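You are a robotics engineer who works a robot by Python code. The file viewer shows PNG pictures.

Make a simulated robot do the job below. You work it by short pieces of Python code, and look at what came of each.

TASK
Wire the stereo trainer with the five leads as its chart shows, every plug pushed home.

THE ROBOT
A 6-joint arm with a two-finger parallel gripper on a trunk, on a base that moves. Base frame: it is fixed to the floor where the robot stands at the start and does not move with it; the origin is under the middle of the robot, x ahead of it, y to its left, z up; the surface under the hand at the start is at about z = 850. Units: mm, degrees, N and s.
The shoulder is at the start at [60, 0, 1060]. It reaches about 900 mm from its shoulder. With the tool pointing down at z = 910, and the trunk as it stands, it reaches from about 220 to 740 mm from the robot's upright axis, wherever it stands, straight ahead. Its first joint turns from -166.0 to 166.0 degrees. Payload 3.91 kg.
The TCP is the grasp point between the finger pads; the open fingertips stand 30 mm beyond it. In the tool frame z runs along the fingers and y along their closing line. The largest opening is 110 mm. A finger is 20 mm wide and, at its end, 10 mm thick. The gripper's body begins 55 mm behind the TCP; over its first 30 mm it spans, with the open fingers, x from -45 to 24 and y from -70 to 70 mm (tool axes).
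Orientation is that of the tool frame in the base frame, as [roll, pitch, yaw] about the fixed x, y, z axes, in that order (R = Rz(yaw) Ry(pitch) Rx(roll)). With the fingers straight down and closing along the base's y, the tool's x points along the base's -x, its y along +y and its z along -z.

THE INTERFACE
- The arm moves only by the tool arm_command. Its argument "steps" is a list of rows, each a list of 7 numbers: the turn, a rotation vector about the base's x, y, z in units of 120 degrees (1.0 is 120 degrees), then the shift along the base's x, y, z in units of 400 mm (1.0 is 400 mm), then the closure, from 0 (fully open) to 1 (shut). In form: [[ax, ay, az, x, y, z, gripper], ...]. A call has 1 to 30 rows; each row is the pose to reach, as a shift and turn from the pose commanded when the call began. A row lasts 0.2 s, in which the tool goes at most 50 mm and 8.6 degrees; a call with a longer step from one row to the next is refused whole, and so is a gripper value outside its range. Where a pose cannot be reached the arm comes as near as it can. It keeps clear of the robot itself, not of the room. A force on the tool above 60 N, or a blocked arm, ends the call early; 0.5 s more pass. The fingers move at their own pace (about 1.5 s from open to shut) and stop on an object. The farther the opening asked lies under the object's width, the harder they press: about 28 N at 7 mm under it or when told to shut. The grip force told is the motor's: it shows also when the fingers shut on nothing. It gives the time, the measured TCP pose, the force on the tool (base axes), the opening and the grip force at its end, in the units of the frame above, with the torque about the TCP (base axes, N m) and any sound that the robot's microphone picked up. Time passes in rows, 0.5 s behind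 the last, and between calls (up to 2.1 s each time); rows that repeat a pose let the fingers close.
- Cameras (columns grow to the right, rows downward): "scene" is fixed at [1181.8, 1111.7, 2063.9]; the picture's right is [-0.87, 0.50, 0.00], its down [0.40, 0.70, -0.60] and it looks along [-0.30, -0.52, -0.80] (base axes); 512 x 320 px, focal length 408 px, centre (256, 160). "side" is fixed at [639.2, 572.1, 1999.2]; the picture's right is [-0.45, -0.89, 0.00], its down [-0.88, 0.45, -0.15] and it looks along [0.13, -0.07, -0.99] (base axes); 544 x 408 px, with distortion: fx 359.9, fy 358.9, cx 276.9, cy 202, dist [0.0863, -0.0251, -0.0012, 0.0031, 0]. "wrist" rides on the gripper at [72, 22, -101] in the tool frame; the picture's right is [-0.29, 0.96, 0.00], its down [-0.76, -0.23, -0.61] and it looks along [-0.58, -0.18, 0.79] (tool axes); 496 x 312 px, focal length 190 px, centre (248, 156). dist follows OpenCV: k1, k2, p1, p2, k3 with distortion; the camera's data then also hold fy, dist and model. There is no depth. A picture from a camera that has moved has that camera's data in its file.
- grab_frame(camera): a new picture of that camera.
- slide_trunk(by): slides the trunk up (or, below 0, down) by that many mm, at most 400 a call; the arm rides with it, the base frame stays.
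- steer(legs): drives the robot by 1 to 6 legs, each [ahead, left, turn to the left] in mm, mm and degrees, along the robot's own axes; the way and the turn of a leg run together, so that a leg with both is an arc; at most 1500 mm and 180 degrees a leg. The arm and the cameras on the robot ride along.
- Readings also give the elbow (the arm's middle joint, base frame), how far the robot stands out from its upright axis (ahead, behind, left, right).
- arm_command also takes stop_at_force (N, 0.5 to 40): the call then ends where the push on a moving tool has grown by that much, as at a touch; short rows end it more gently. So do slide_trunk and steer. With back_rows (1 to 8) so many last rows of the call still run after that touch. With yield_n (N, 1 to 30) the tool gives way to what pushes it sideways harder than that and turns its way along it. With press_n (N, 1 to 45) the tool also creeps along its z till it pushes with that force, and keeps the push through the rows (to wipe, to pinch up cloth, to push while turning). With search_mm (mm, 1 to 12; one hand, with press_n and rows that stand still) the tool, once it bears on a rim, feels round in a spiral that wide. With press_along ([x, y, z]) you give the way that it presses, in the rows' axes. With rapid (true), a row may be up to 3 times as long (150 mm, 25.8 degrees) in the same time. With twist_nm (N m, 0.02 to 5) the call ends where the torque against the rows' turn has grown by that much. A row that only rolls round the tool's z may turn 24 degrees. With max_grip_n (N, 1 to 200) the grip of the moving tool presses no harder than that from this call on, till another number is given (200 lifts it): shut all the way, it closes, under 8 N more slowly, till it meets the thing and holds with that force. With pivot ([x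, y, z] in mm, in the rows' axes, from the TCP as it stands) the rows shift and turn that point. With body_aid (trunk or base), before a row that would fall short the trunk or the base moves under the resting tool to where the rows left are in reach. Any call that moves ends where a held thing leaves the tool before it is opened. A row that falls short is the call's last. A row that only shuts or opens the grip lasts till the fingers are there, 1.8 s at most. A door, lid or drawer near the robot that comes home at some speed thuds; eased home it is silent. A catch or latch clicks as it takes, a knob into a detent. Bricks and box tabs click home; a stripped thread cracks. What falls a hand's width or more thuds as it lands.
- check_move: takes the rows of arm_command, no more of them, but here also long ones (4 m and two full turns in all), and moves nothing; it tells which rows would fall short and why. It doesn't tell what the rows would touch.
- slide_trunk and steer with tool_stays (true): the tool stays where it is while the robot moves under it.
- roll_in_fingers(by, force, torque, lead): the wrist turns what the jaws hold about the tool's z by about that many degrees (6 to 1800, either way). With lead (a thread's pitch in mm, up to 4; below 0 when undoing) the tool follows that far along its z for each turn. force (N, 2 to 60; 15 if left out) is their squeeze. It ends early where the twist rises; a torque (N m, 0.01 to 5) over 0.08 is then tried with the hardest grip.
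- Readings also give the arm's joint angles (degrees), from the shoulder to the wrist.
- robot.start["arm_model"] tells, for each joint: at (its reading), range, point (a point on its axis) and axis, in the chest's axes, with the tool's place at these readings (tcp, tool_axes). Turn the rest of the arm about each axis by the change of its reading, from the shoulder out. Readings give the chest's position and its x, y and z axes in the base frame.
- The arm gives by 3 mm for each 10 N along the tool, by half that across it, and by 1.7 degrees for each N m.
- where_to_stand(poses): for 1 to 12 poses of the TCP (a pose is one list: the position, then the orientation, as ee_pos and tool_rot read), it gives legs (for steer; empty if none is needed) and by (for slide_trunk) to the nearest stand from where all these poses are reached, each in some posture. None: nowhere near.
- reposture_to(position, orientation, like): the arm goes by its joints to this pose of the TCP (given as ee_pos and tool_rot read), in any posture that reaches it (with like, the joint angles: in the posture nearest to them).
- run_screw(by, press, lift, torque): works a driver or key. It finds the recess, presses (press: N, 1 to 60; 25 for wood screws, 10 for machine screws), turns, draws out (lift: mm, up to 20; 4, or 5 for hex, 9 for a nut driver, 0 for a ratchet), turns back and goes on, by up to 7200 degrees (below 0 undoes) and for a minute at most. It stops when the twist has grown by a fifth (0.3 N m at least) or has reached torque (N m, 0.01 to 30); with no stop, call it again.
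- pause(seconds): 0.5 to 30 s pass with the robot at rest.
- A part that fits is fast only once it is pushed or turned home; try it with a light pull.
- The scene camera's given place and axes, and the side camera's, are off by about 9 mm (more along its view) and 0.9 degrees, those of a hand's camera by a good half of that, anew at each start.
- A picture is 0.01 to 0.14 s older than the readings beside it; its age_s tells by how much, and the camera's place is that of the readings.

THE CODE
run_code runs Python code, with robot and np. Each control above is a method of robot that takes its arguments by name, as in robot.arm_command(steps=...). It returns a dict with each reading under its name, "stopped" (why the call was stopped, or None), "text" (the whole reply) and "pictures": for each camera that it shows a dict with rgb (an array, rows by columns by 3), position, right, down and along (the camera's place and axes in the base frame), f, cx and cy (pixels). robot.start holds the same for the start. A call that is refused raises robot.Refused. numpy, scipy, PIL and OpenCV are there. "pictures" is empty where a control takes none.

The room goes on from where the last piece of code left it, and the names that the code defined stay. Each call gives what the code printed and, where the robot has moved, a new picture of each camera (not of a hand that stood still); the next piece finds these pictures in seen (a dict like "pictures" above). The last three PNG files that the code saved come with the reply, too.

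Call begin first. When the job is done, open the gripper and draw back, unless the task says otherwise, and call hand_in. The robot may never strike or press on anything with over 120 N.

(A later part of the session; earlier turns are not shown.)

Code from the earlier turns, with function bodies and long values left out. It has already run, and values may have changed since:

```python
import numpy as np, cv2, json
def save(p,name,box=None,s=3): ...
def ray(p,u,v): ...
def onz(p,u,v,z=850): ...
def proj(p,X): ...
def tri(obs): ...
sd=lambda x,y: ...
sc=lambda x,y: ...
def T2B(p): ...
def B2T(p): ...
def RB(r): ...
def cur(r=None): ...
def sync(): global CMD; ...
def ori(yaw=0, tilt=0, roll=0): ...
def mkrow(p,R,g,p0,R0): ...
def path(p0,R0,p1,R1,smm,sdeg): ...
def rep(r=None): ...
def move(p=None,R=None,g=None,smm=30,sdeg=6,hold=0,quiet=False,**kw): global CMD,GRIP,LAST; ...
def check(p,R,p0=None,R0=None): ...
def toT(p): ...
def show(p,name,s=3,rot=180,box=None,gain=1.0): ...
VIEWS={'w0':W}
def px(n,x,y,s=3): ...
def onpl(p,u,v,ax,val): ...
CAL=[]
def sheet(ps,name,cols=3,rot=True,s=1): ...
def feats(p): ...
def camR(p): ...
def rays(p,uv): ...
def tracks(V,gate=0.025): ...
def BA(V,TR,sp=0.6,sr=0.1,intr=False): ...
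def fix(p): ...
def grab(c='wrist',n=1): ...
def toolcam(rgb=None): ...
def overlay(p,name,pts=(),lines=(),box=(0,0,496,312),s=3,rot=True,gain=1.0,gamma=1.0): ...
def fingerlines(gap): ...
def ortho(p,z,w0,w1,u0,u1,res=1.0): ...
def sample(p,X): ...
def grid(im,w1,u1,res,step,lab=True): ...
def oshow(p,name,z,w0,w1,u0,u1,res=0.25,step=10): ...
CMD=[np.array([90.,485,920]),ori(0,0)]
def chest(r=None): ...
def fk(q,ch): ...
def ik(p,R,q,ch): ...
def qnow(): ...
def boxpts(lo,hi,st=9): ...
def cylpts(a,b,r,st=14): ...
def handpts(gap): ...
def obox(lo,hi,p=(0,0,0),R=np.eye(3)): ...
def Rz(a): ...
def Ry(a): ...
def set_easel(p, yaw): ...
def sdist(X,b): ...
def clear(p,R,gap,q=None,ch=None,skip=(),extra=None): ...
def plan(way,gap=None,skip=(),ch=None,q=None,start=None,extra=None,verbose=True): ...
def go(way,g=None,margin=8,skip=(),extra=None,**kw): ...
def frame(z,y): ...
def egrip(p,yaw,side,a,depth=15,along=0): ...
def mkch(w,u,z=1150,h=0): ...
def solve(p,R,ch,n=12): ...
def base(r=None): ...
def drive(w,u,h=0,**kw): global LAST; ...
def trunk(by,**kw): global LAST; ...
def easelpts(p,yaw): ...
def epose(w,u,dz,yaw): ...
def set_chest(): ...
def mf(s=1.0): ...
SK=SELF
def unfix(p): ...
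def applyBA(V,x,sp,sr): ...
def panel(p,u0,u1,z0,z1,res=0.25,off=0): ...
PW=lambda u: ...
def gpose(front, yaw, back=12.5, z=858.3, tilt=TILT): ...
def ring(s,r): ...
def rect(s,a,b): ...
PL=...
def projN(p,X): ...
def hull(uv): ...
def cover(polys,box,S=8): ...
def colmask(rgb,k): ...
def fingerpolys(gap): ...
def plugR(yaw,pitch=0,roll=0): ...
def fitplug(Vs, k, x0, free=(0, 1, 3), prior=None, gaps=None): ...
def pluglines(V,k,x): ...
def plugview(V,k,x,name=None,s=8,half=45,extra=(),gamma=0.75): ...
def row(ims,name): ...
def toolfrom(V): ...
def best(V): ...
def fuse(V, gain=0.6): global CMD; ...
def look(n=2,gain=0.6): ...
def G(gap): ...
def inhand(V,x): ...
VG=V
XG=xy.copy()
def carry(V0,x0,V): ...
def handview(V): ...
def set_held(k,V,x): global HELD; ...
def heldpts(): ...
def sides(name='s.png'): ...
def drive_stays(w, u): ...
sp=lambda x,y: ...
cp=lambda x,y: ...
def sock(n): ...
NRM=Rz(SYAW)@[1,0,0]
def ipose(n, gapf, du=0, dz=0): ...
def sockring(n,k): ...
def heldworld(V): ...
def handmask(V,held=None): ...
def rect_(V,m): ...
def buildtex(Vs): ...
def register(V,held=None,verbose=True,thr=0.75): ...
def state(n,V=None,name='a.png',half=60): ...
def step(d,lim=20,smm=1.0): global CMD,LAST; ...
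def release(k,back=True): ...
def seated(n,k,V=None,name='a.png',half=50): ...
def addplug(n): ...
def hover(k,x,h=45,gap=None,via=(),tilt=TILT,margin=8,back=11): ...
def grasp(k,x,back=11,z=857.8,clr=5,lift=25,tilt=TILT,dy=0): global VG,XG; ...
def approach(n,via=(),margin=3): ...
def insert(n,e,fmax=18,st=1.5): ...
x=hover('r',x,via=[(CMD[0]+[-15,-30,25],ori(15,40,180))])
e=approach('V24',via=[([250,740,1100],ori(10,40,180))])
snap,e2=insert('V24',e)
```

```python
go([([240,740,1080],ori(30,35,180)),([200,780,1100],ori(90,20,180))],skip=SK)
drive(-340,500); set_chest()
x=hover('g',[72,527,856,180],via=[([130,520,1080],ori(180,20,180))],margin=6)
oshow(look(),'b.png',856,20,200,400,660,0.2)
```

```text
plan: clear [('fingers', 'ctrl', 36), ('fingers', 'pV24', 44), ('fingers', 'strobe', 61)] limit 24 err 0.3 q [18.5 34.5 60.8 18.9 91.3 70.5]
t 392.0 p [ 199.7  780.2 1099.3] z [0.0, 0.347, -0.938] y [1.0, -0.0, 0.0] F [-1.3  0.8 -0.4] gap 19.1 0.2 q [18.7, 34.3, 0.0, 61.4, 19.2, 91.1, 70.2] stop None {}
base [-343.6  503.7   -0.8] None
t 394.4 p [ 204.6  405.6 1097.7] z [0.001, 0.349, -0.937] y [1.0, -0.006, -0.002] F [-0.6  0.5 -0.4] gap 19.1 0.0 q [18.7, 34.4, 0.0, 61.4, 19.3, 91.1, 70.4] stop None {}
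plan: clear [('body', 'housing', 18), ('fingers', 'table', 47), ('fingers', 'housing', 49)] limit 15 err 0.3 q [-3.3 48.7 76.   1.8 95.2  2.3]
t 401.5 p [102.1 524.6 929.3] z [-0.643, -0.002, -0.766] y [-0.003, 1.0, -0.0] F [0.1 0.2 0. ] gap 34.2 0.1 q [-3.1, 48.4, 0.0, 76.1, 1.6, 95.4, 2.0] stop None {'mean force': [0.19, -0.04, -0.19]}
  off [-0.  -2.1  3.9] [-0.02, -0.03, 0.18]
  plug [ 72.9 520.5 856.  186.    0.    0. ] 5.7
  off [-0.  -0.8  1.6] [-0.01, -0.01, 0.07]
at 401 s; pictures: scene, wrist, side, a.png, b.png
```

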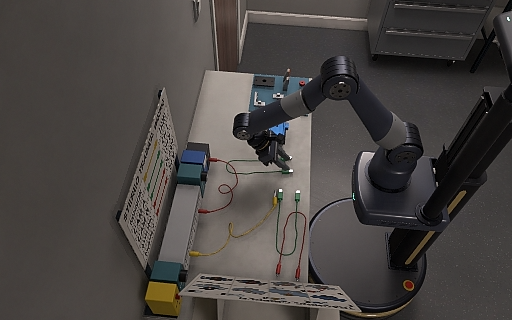

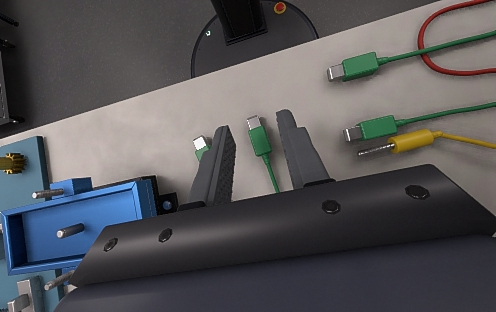

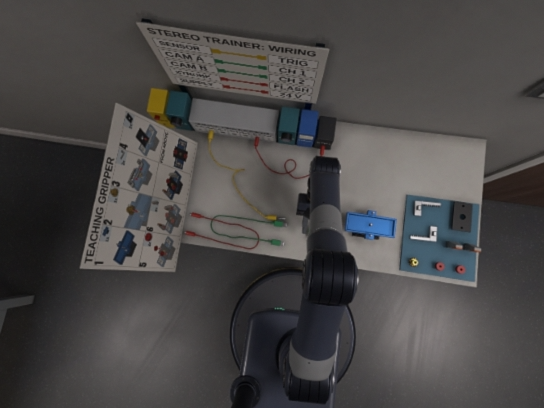

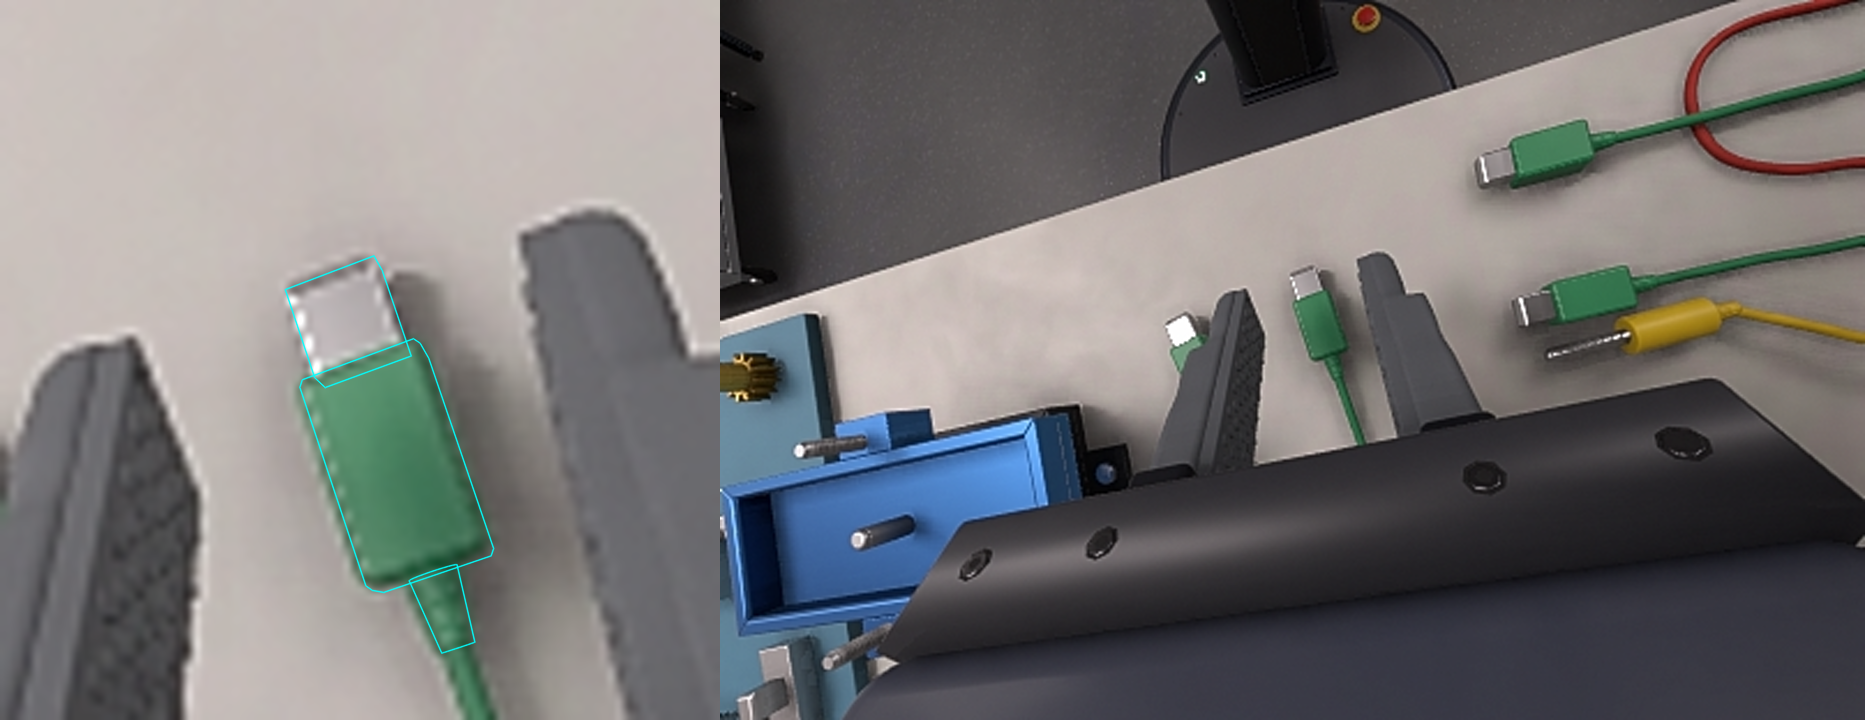

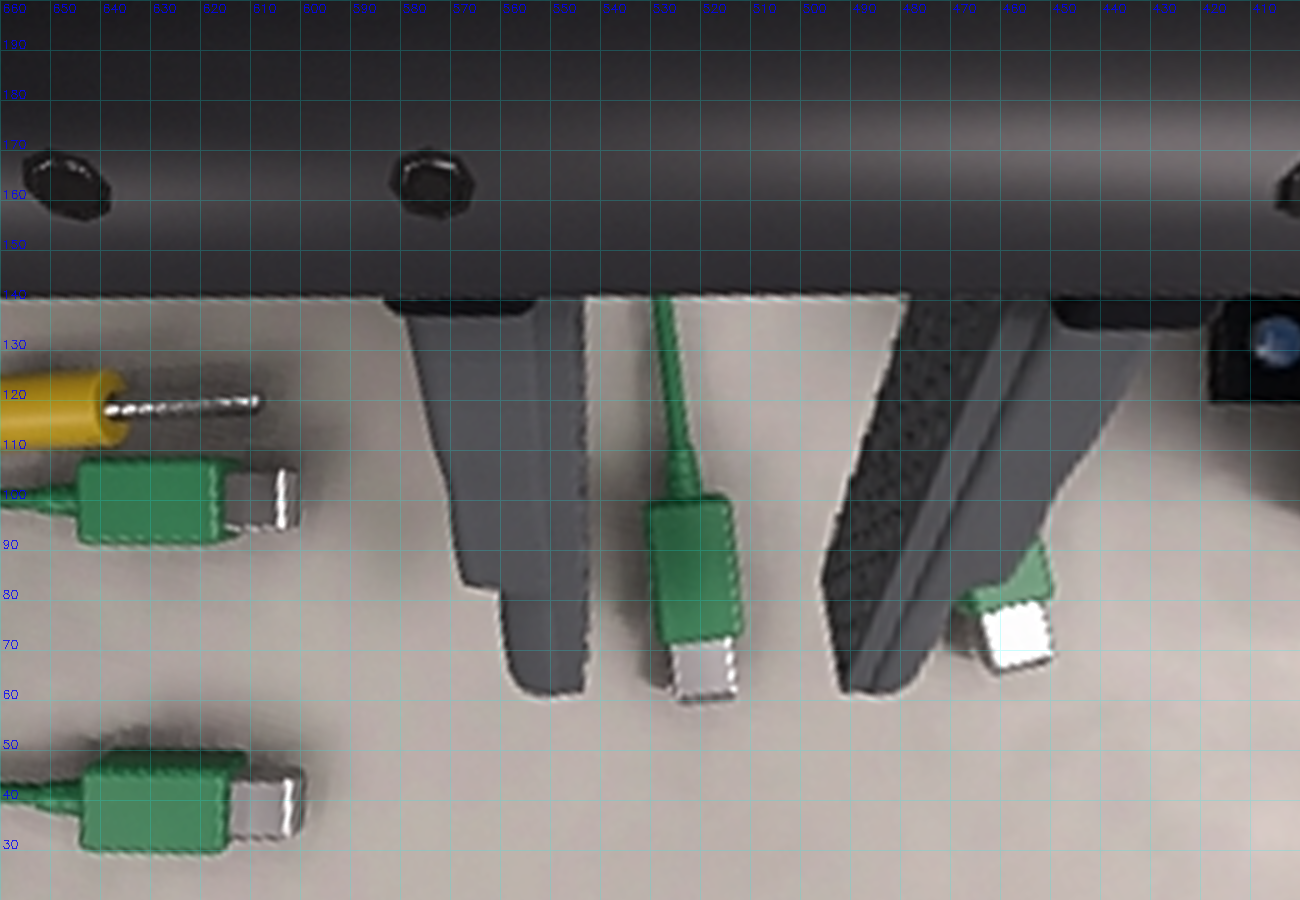

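```python
Vn=look(3,gain=0.5)
def setg(h,w=8.0):
    PL['g']['h']=h; PL['g']['body']=np.vstack([rect(0,w-.6,h-.6),rect(-.8,w,h-.6),rect(-.8,w-.6,h),rect(-27.2,w,h-.6),rect(-27.2,w-.6,h),rect(-28,w-.6,h-.6)])
Vt=fix(unfix(VIEWS['t1'])); Vt['gap']=0; Vc=fix(CAL[2]); Vc['gap']=110; Vd=fix(CAL[3]); Vd['gap']=110
for h in (5,5.5,6,6.5,7,7.5):
    setg(h); o=[]
    for Vv,x0 in ((Vn,[41,614,850+h,268]),(Vt,[41,614,850+h,268]),(Vt,[100,616,850+h,268]),(Vc,[100,616,850+h,268]),(Vd,[41,614,850+h,268])):
        xx,c=fitplug([Vv],'g',x0); o.append(round(c,1))
    xx,c=fitplug([Vn,Vt,Vd],'g',[41,614,850+h,268],free=(0,1,2,3))
    print(h,o,xx,round(c,1))
setg(6)
x1,c=fitplug([Vt],'g',[41,614,856,268]); x2,c=fitplug([Vd],'g',[41,614,856,268]); x3,c=fitplug([Vc],'g',[100,616,856,268])
row([plugview(Vt,'g',x1,s=6),plugview(Vd,'g',x2,half=30,s=9),plugview(Vc,'g',x3,half=30,s=9)],'a.png')
```

```text
off [-0.  -0.3  0.6] [-0.0, -0.0, 0.03]
5 [29.8, 94.7, 58.3, 5.5, 8.2] [ 41.3 613.3 860.1 268.9   0.    0. ] 180.7
5.5 [35.8, 100.3, 65.7, 3.6, 9.8] [ 41.2 613.4 860.  268.9   0.    0. ] 200.7
6 [43.5, 105.4, 72.7, 3.6, 12.1] [ 41.3 613.5 860.  269.1   0.    0. ] 225.1
6.5 [53.6, 113.5, 81.0, 5.1, 15.4] [ 41.5 613.4 860.  269.6   0.    0. ] 253.5
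7 [65.1, 122.2, 87.5, 7.2, 19.1] [ 41.5 613.5 860.  269.7   0.    0. ] 284.5
7.5 [77.2, 133.7, 95.9, 10.5, 25.0] [ 41.9 613.6 859.9 270.9   0.    0. ] 314.5
at 401 s; pictures: a.png
```

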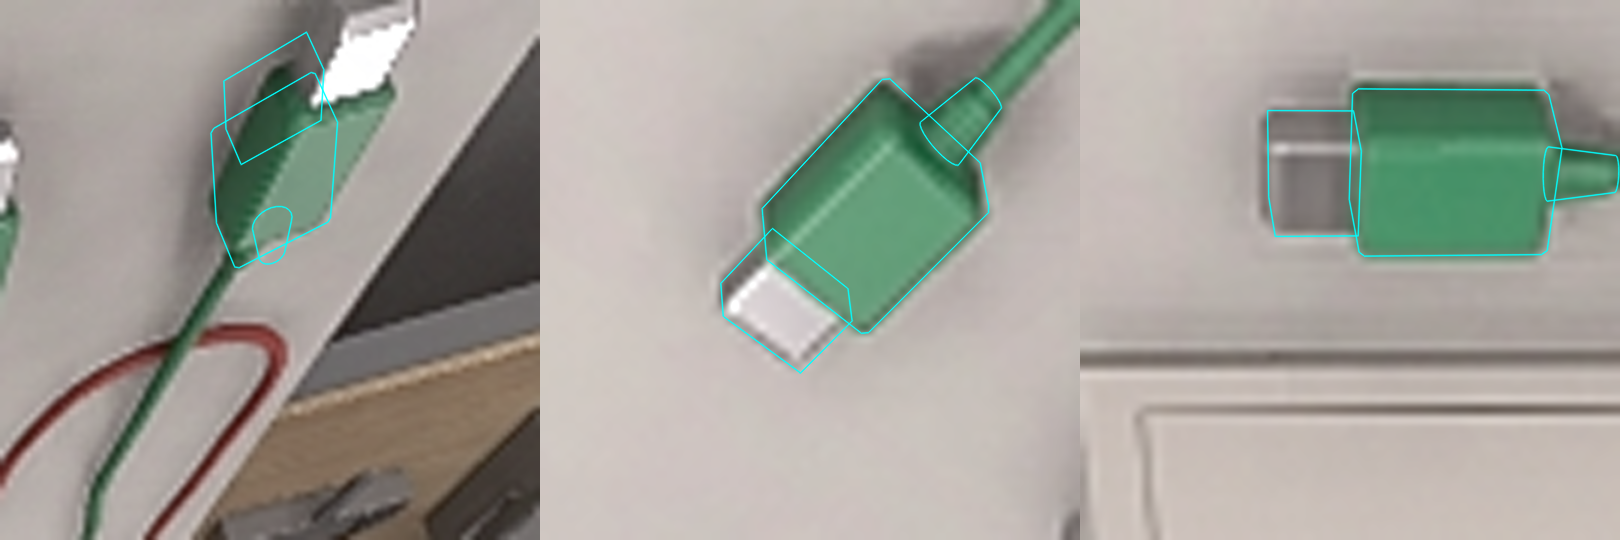

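```python
x,c=fitplug([Vn],'g',x); print(x,c)
grasp('g',x,back=11,z=858.0)
```

```text
[ 72.9 520.5 856.  185.8   0.    0. ] 5.6307373046875
plan: clear [('body', 'housing', 18), ('fingers', 'table', 21), ('fingers', 'housing', 47)] limit 21 err 0.2 q [-4.4 51.5 76.3 -1.3 92.2 -1.6]
t 402.6 p [103.2 525.6 897.4] z [-0.642, -0.064, -0.764] y [-0.099, 0.995, -0.0] F [0.3 0.1 0.8] gap 25.3 0.0 q [-4.5, 52.1, 0.0, 76.0, -1.1, 92.2, -1.3] stop None {'mean force': [0.47, -0.07, -0.19]}
  off [ 0.5  1.8 -2.2] [-0.03, 0.23, -0.18]
  plug [ 72.5 521.  856.  185.6   0.    0. ] 19.7
t 405.2 p [100.9 525.2 879.4] z [-0.637, -0.062, -0.768] y [-0.095, 0.995, -0.001] F [0.2 0.  0.2] gap 21.7 0.1 q [-4.5, 53.7, 0.0, 76.6, -1.1, 89.5, -1.2] stop None {'mean force': [-0.38, -0.05, 0.18]}
  off [-0.9  0.6 -0.7] [-0.04, -0.23, -0.04]
t 407.0 p [102.9 525.1 880.2] z [-0.638, -0.063, -0.767] y [-0.097, 0.995, -0.001] F [-0.4  0.2 -0.3] gap 15.6 28.0 q [-4.5, 53.7, 0.0, 76.4, -1.1, 89.7, -1.2] stop None {'mean force': [0.17, -0.01, 0.21]}
  off [-0.1  0.5 -0.5] [-0.03, -0.11, 0.0]
  z [880.3 880.4 881. ]
held [ 30.5   0.5 -24.5   0.    0.    0. ] 35.3
t 408.7 p [104.9 523.8 904.2] z [-0.638, -0.063, -0.767] y [-0.097, 0.995, -0.001] F [0.3 0.5 0. ] gap 15.6 28.0 q [-4.4, 51.1, 0.0, 76.1, -1.2, 92.7, -1.3] stop None {}
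  off [ 1.8 -0.5 -0.8] [-0.05, -0.11, 0.06]
at 409 s; pictures: scene, wrist, side, a.png
```

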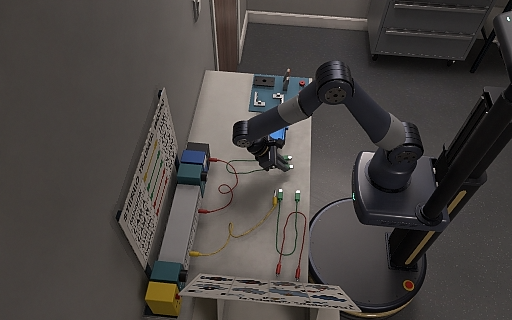

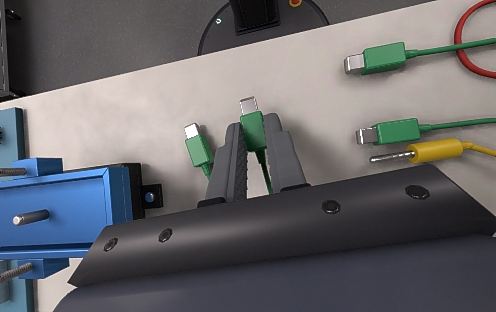

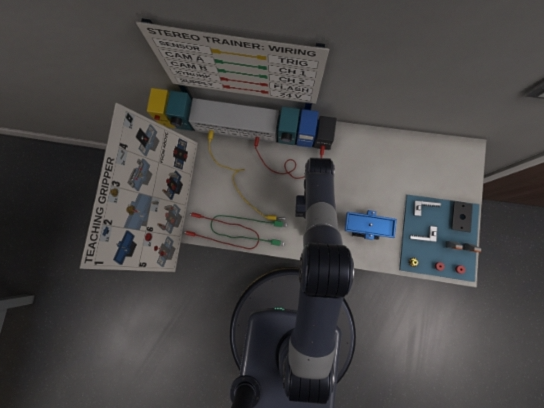

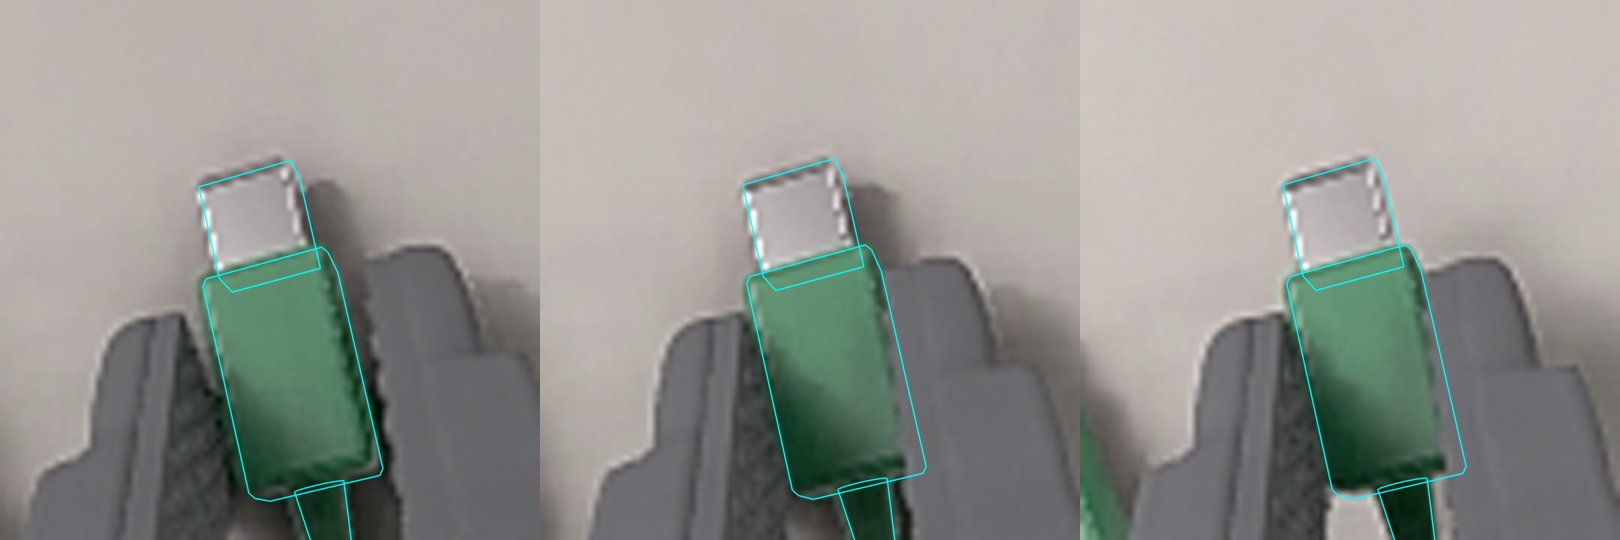

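```python
_cm=colmask
def colmask(rgb,k):
    if k!='g': return _cm(rgb,k)
    a=rgb.astype(float); v=(a[...,1]-a[...,0])/(a[...,1]+8); return np.clip((v-0.02)/0.28,0,1)
xh=set_held('g',VG,XG); HELD['x'][1]=0.95; print(HELD)
plugview(handview(VG),'g',HELD['x'],'a.png')
go([([60,540,960],ori(190,40,180)),([40,620,1020],ori(225,40,180))],skip=SK,extra=heldpts(),smm=12,sdeg=3.5)
sides('b.png')
go([([130,720,1090],ori(280,40,180))],skip=SK,extra=heldpts(),smm=12,sdeg=3.5)
sides('c.png');
```

```text
held [ 30.7   0.6 -24.5   0.    0.    0. ] 3.1
{'k': 'g', 'x': array([ 30.7,   0.9, -24.5,   0. ,   0. ,   0. ])}
plan: clear [('body', 'housing', 25), ('held', 'table', 36), ('fingers', 'table', 37)] limit 14 err 0.3 q [-27.7  33.6  83.4 -11.6 101.4 -16.1]
t 412.7 p [  39.1  622.  1018.4] z [-0.457, -0.454, -0.765] y [-0.704, 0.71, -0.001] F [ 0.   0.3 -0.3] gap 15.6 27.8 q [-27.7, 33.8, 0.0, 83.5, -11.4, 101.3, -15.9] stop None {}
plan: clear [('held', 'table', 146), ('fingers', 'table', 147), ('held', 'housing', 175)] limit 11 err 0.0 q [-42.6  37.1  64.6 -33.6 100.2 -57.5]
t 416.5 p [ 129.1  721.5 1088.3] z [0.103, -0.633, -0.767] y [-0.986, -0.168, 0.005] F [-0.1 -0.1 -1.5] gap 15.6 28.0 q [-42.5, 37.2, 0.0, 64.6, -33.3, 100.3, -57.4] stop None {}
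at 417 s; pictures: scene, wrist, side, a.png, b.png, c.png
```

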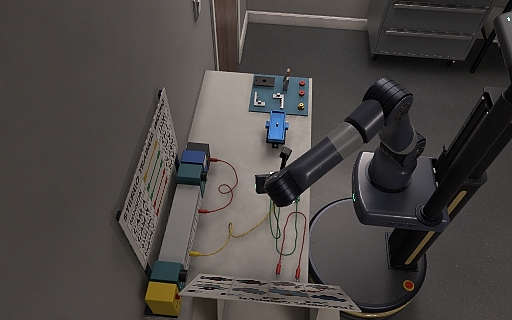

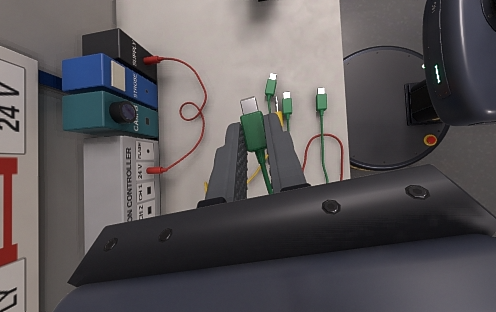

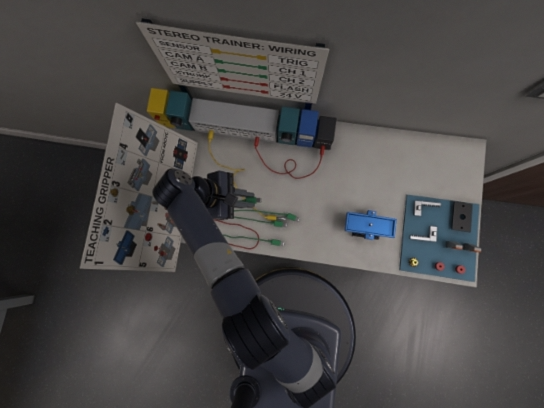

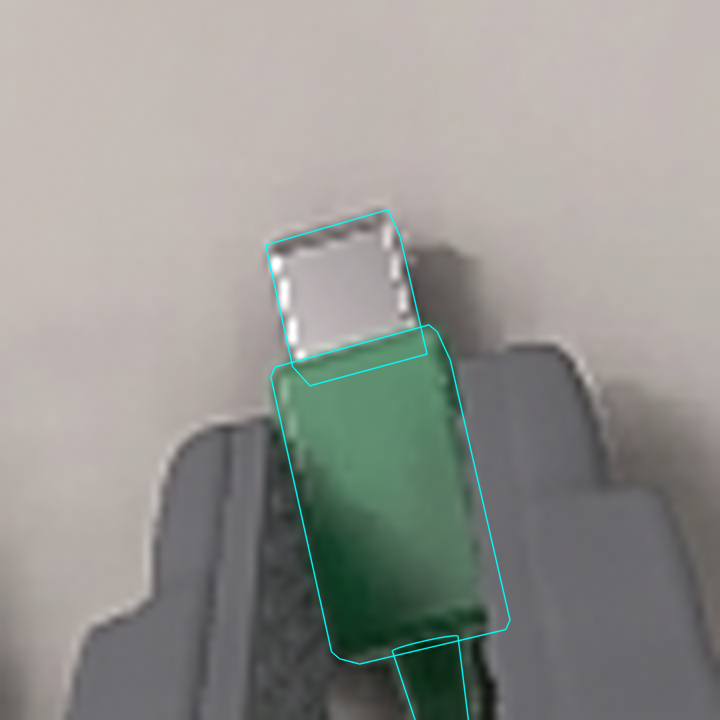

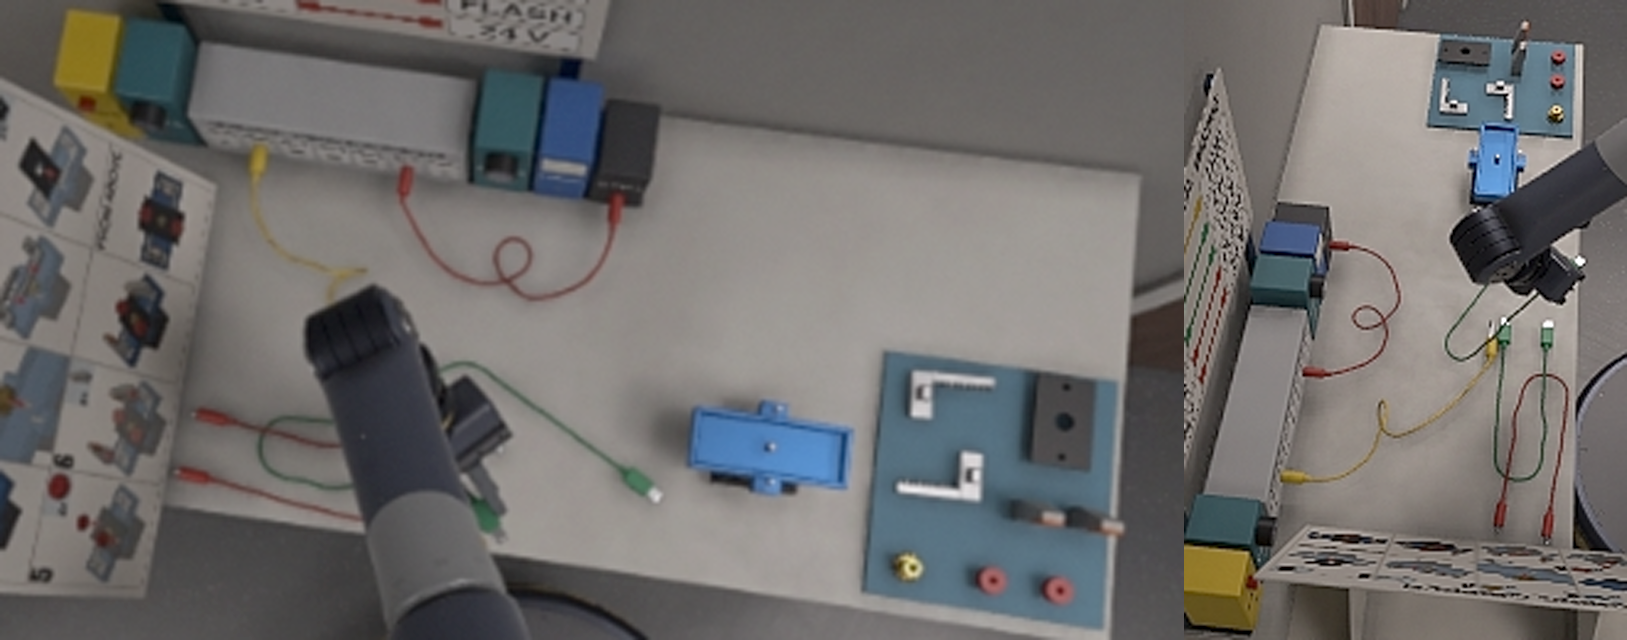

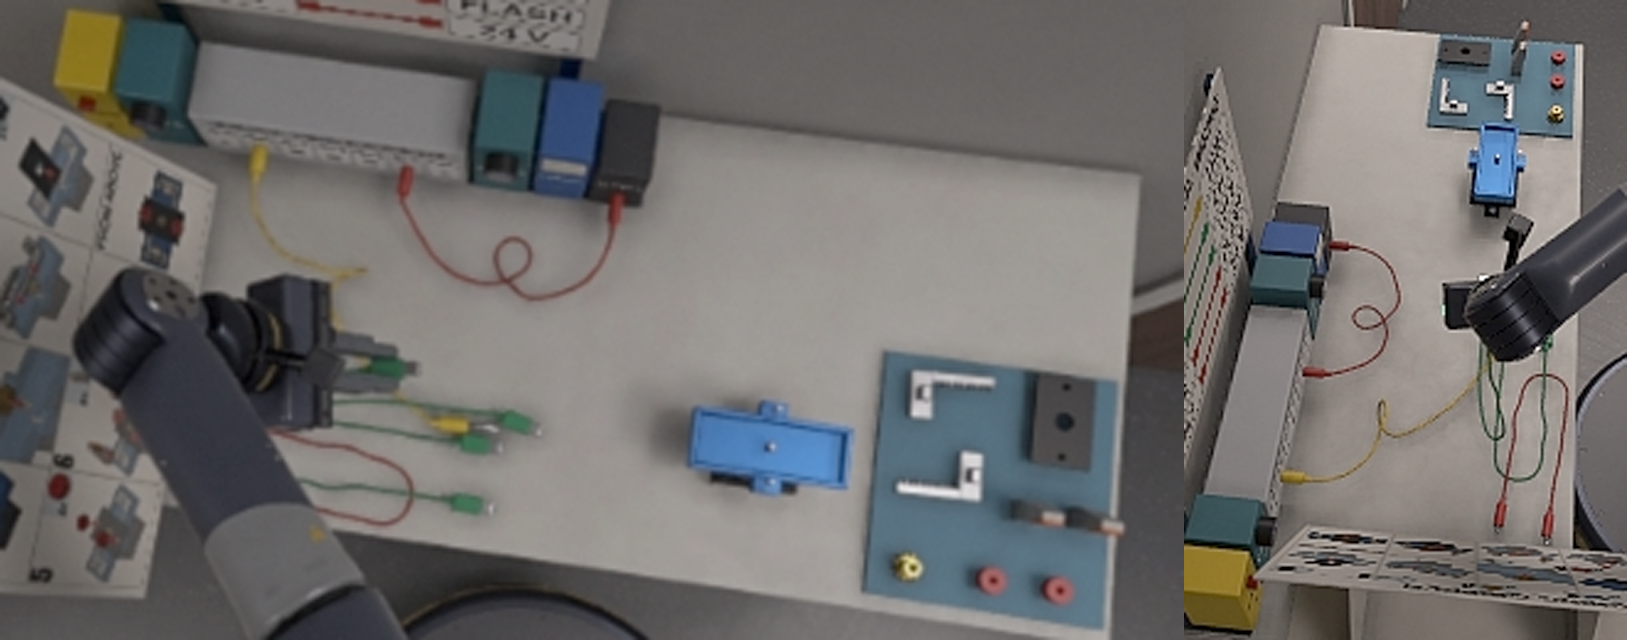

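```python
go([([200,680,1090],ori(320,40,180)),([250,650,1060],ori(355,40,180))],skip=SK,extra=heldpts(),smm=12,sdeg=3.5)
sides('b.png')
e=approach('CAMB')
sides('c.png');
```

```text
plan: clear [('held', 'lensB', 78), ('held', 'strobe', 85), ('fingers', 'lensB', 97)] limit 18 err 0.0 q [ -22.4   25.7   87.6  -31.3   33.8 -132. ]
t 421.9 p [ 249.4  651.6 1059.3] z [0.637, -0.059, -0.768] y [-0.092, -0.996, 0.0] F [-0.3 -0.6  0. ] gap 15.6 28.2 q [-22.4, 25.8, 0.0, 87.5, -31.2, 34.1, -131.8] stop None {}
plan: clear [('held', 'lensB', 7), ('held', 'strobe', 7), ('fingers', 'lensB', 17)] limit 40 err 0.3 q [ -17.2   46.    84.2  -45.    15.4 -122.9]
t 425.6 p [309.7 639.1 913.7] z [0.644, -0.007, -0.765] y [-0.013, -1.0, -0.001] F [-0.4 -0.3  0.4] gap 15.6 28.1 q [-17.3, 46.0, 0.0, 84.5, -46.3, 15.2, -121.3] stop None {'mean force': [0.8, 0.08, -0.37]}
  off [-1.6  1.4 -0.1] [0.13, -0.08, -0.33]
  reg n 13 px 0.07 shift [1.29, -1.12, 1.33] rot [-0.05, -0.11, 0.08] sd [0.2, 0.15, 0.14]
  tip-socket [-8.27, 1.12, 0.6] front gap 20.27 ang [-0.24, 0.19, 0.09]
  off [0.2 0.3 0.8] [-0.22, 0.01, 0.1]
  reg n 13 px 0.13 shift [0.5, -0.73, 0.73] rot [0.03, -0.08, -0.05] sd [0.19, 0.15, 0.11]
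  tip-socket [-2.99, 0.13, 0.57] front gap 14.99 ang [0.05, 0.07, -0.19]
at 427 s; pictures: scene, wrist, side, b.png, a.png, c.png
```

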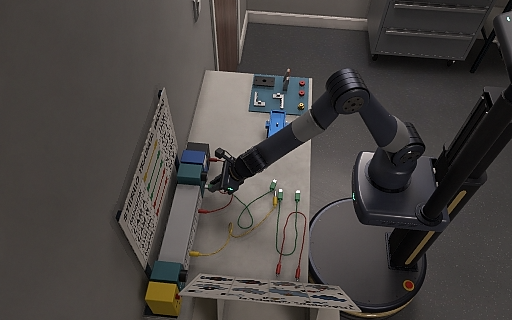

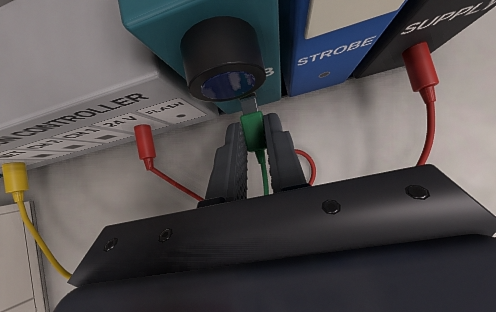

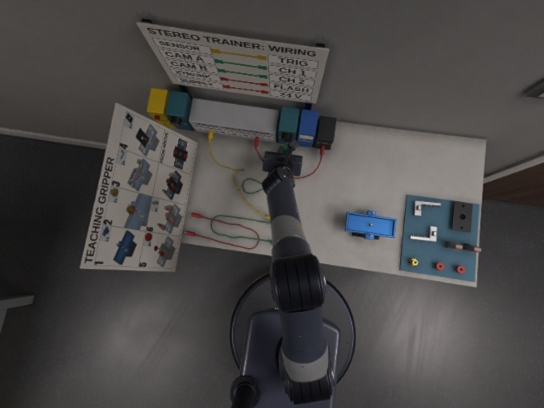

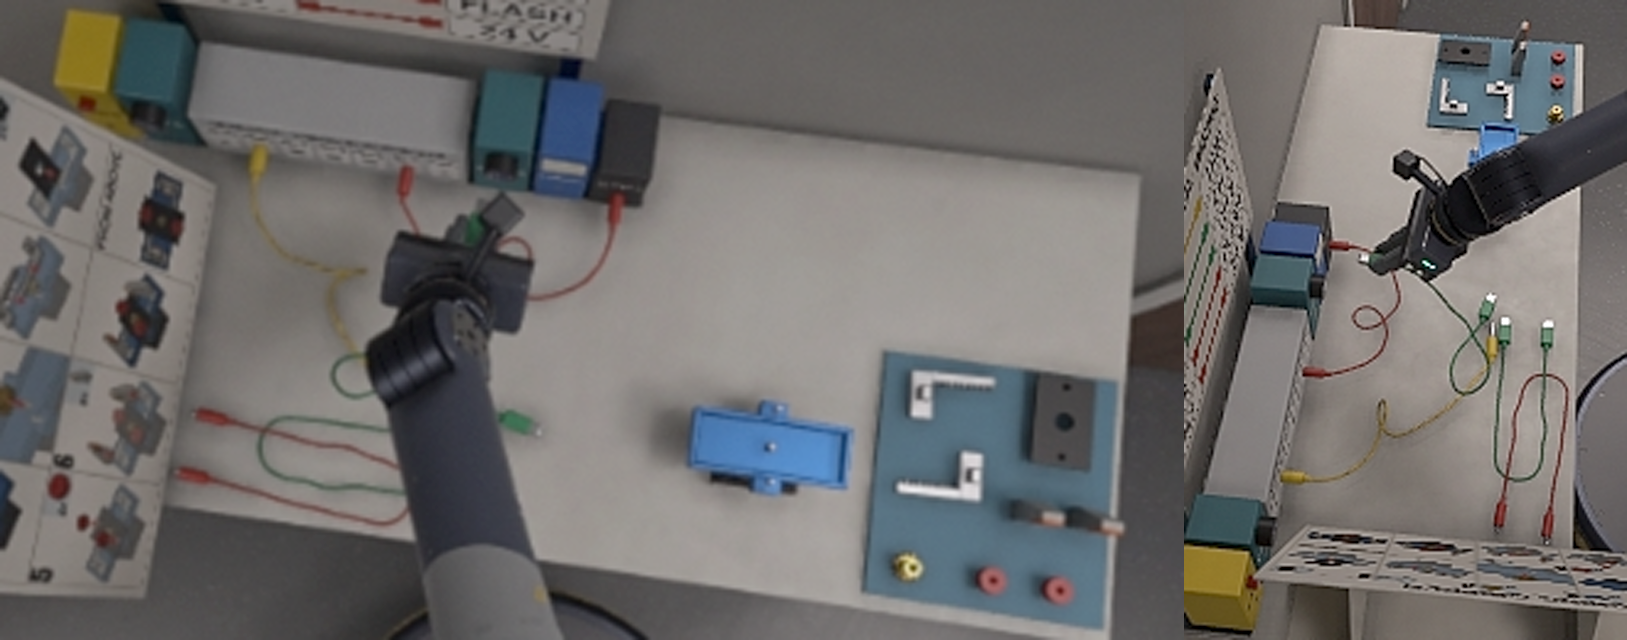

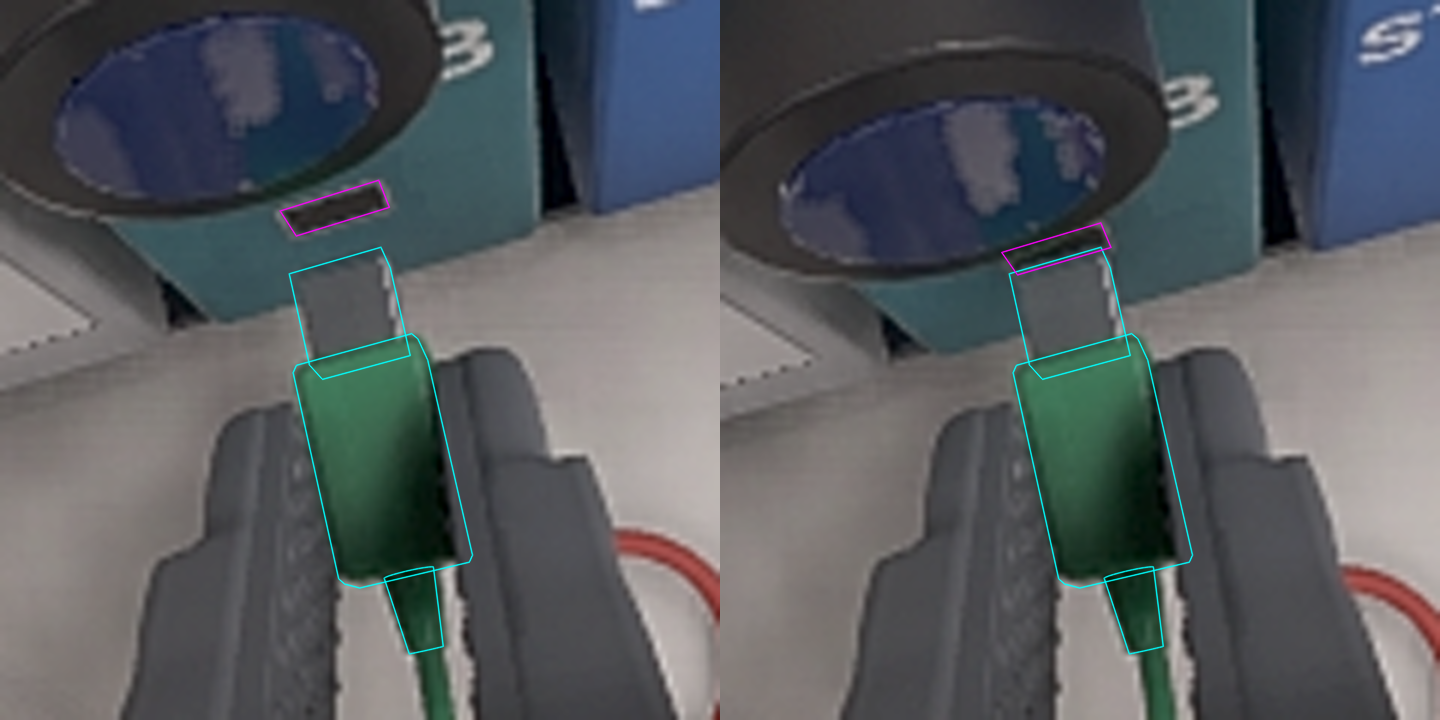

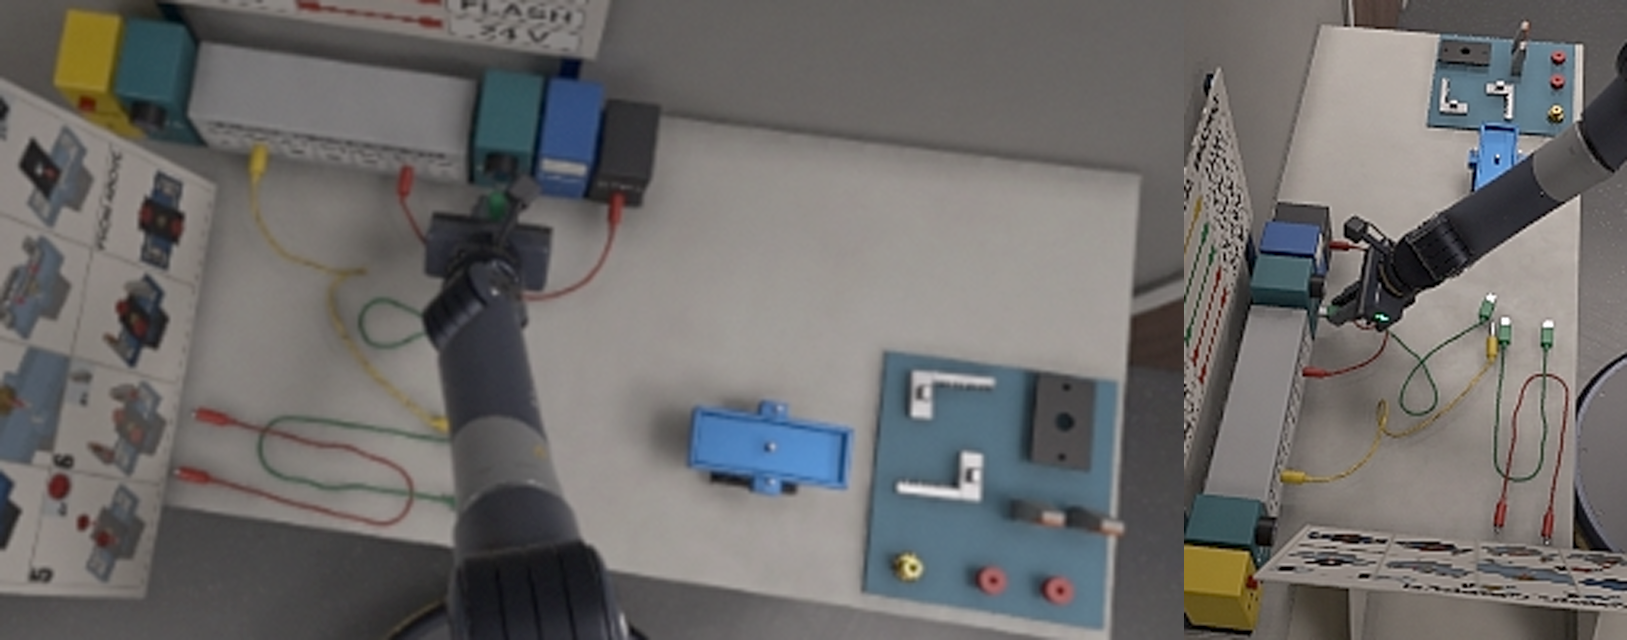

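```python
snap,e2=insert('CAMB',e,fmax=20)
```

```text
p [319.3 638.4 912.1] F [-0.8  0.5  0.2] T [0.02, 0.0, 0.01]  []
  p [321.  637.5 913.4] F [-1.8  2.1 -1.5] T [0.08, 0.09, 0.08]  []
  p [320.6 639.5 912.7] F [-2.7  1.3 -0.2] T [0.04, 0.05, 0.04]  []
  p [321.5 638.7 913.1] F [-2.6  1.2 -0.8] T [0.05, 0.08, 0.02]  []
  p [323.8 638.6 914.5] F [-4.   2.5 -0.7] T [0.06, 0.14, 0.11]  []
  p [324.  638.4 913.8] F [-3.9  0.9 -1.2] T [0.02, 0.13, 0.08]  []
  p [326.1 638.2 914.8] F [-6.3  0.8 -0.4] T [0.04, 0.17, 0.05]  []
  p [326.7 638.2 914.9] F [-8.   1.2 -0. ] T [0.04, 0.2, 0.02]  []
  p [327.6 638.7 913.1] F [-10.    0.9   0.5] T [0.06, 0.23, 0.01]  []
  p [328.5 639.  912.9] F [-9.3  0.5  1.6] T [0.04, 0.15, 0.02]  []
  p [330.3 638.  914.7] F [-9.   0.7  0.5] T [0.02, 0.18, 0.05]  ['heard: snap']
  p [330.8 639.9 913. ] F [-10.1  -0.7   0. ] T [-0.01, 0.21, -0.05]  []
  p [330.9 639.8 913.1] F [-13.9   0.2   0.7] T [-0.03, 0.22, 0.02]  []
  p [331.  639.8 913.2] F [-18.6   0.1   1. ] T [-0.0, 0.27, -0.02]  []
  p [331.  639.9 913.2] F [-20.4   0.3   1.6] T [-0.04, 0.33, 0.04]  []
  snap True depth 12.0 of 12
  off [-8.  -0.1 -0.2] [-0.38, 0.9, -0.16]
  reg n 11 px 0.1 shift [0.74, -0.94, 1.54] rot [0.01, -0.1, 0.11] sd [0.19, 0.14, 0.09]
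  tip-socket [12.16, 0.33, -0.42] front gap -0.16 ang [-0.06, -0.8, -0.38]
at 445 s; pictures: scene, wrist, side, a.png
```

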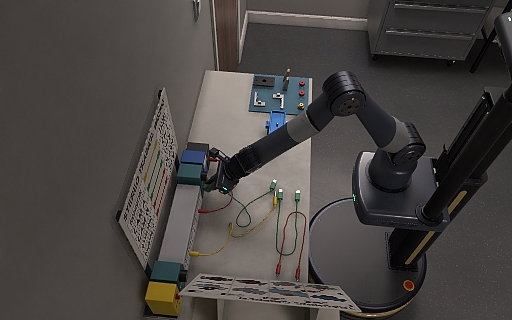

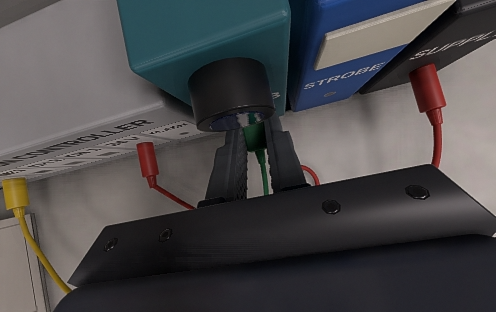

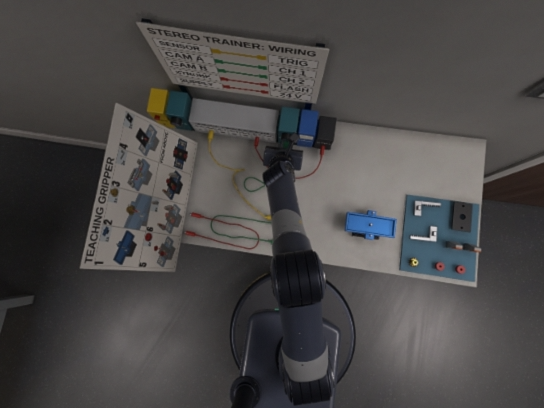

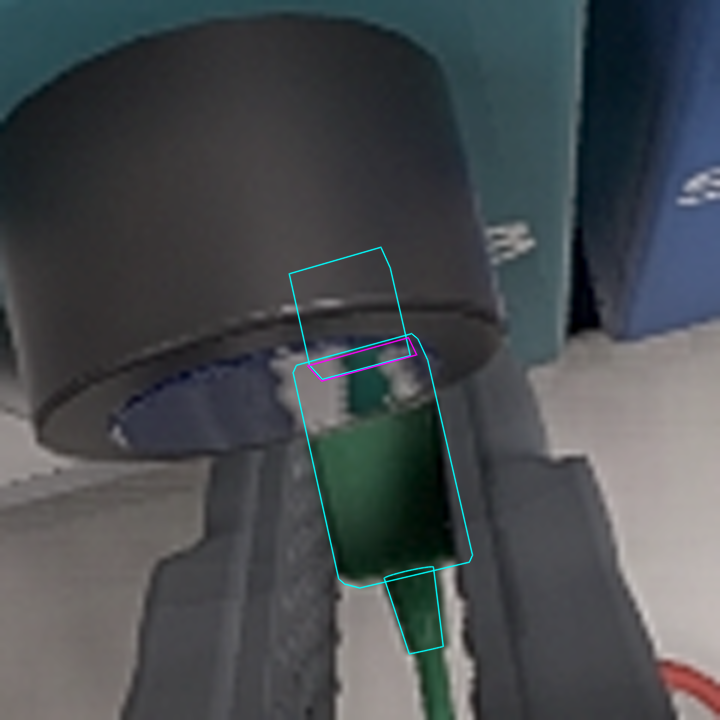

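```python
def release(k):
    f=mf(0.5)[0]
    for i in range(4):
        if f[0]>-2.5: break
        f=step(NRM*(f[0]+1.0)*0.36+np.array([0,f[1],f[2]])*0.1,lim=40,smm=2)
    move(g=G(PL[k]['w']+6),hold=3,quiet=True)
    V=look(2,gain=0.8)
    move(CMD[0]+[-12,0,17],smm=6,quiet=True); move(CMD[0]+[-28,0,23],smm=10,hold=1)
    return V
release('g'); addplug('CAMB'); seated('CAMB','g',None,'b.png')
go([([240,640,1040],ori(340,35,180)),([140,620,1000],ori(260,40,180))],skip=SK,hold=1)
V=look(); oshow(V,'a.png',856,20,220,500,760,0.2); sides('c.png');
```

```text
p [330.8 639.9 912.8] F [-4.9 -0.4 -0.4] T [0.01, 0.08, 0.03]  []
  p [330.7 639.8 912.8] F [-0.2 -1.1 -3. ] T [-0.02, 0.07, -0.06]  []
  off [0.5 0.9 0.4] [-0.29, 0.28, 0.0]
t 452.0 p [292.  640.3 953.5] z [0.639, -0.009, -0.769] y [-0.008, -1.0, 0.005] F [ 0.1 -0.4 -0.1] gap 22.0 0.0 q [-18.0, 39.8, 0.0, 87.1, -38.5, 18.7, -129.2] stop None {}
  off [ 1.2 -0.1 -0.9] [-0.09, 0.05, -0.1]
  reg n 14 px 0.1 shift [0.68, -1.27, 1.71] rot [0.05, -0.11, 0.02] sd [0.27, 0.2, 0.16]
  seat CAMB gap -1.19 du -0.04 cost 56.8
plan: clear [('fingers', 'lensB', 31), ('fingers', 'pCAMB', 46), ('fingers', 'strobe', 49)] limit 23 err 0.0 q [-29.7  41.2  74.8 -29.9  91.6 -44.2]
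t 456.7 p [138.5 619.  999.2] z [-0.111, -0.636, -0.764] y [-0.985, 0.175, -0.003] F [-0.3  0.8 -1.1] gap 22.0 0.1 q [-29.8, 40.9, 0.0, 75.2, -30.0, 91.6, -43.9] stop None {}
  off [-1.6 -0.8  0.1] [-0.22, -0.14, -0.07]
at 457 s; pictures: scene, wrist, side, b.png, a.png, c.png
```

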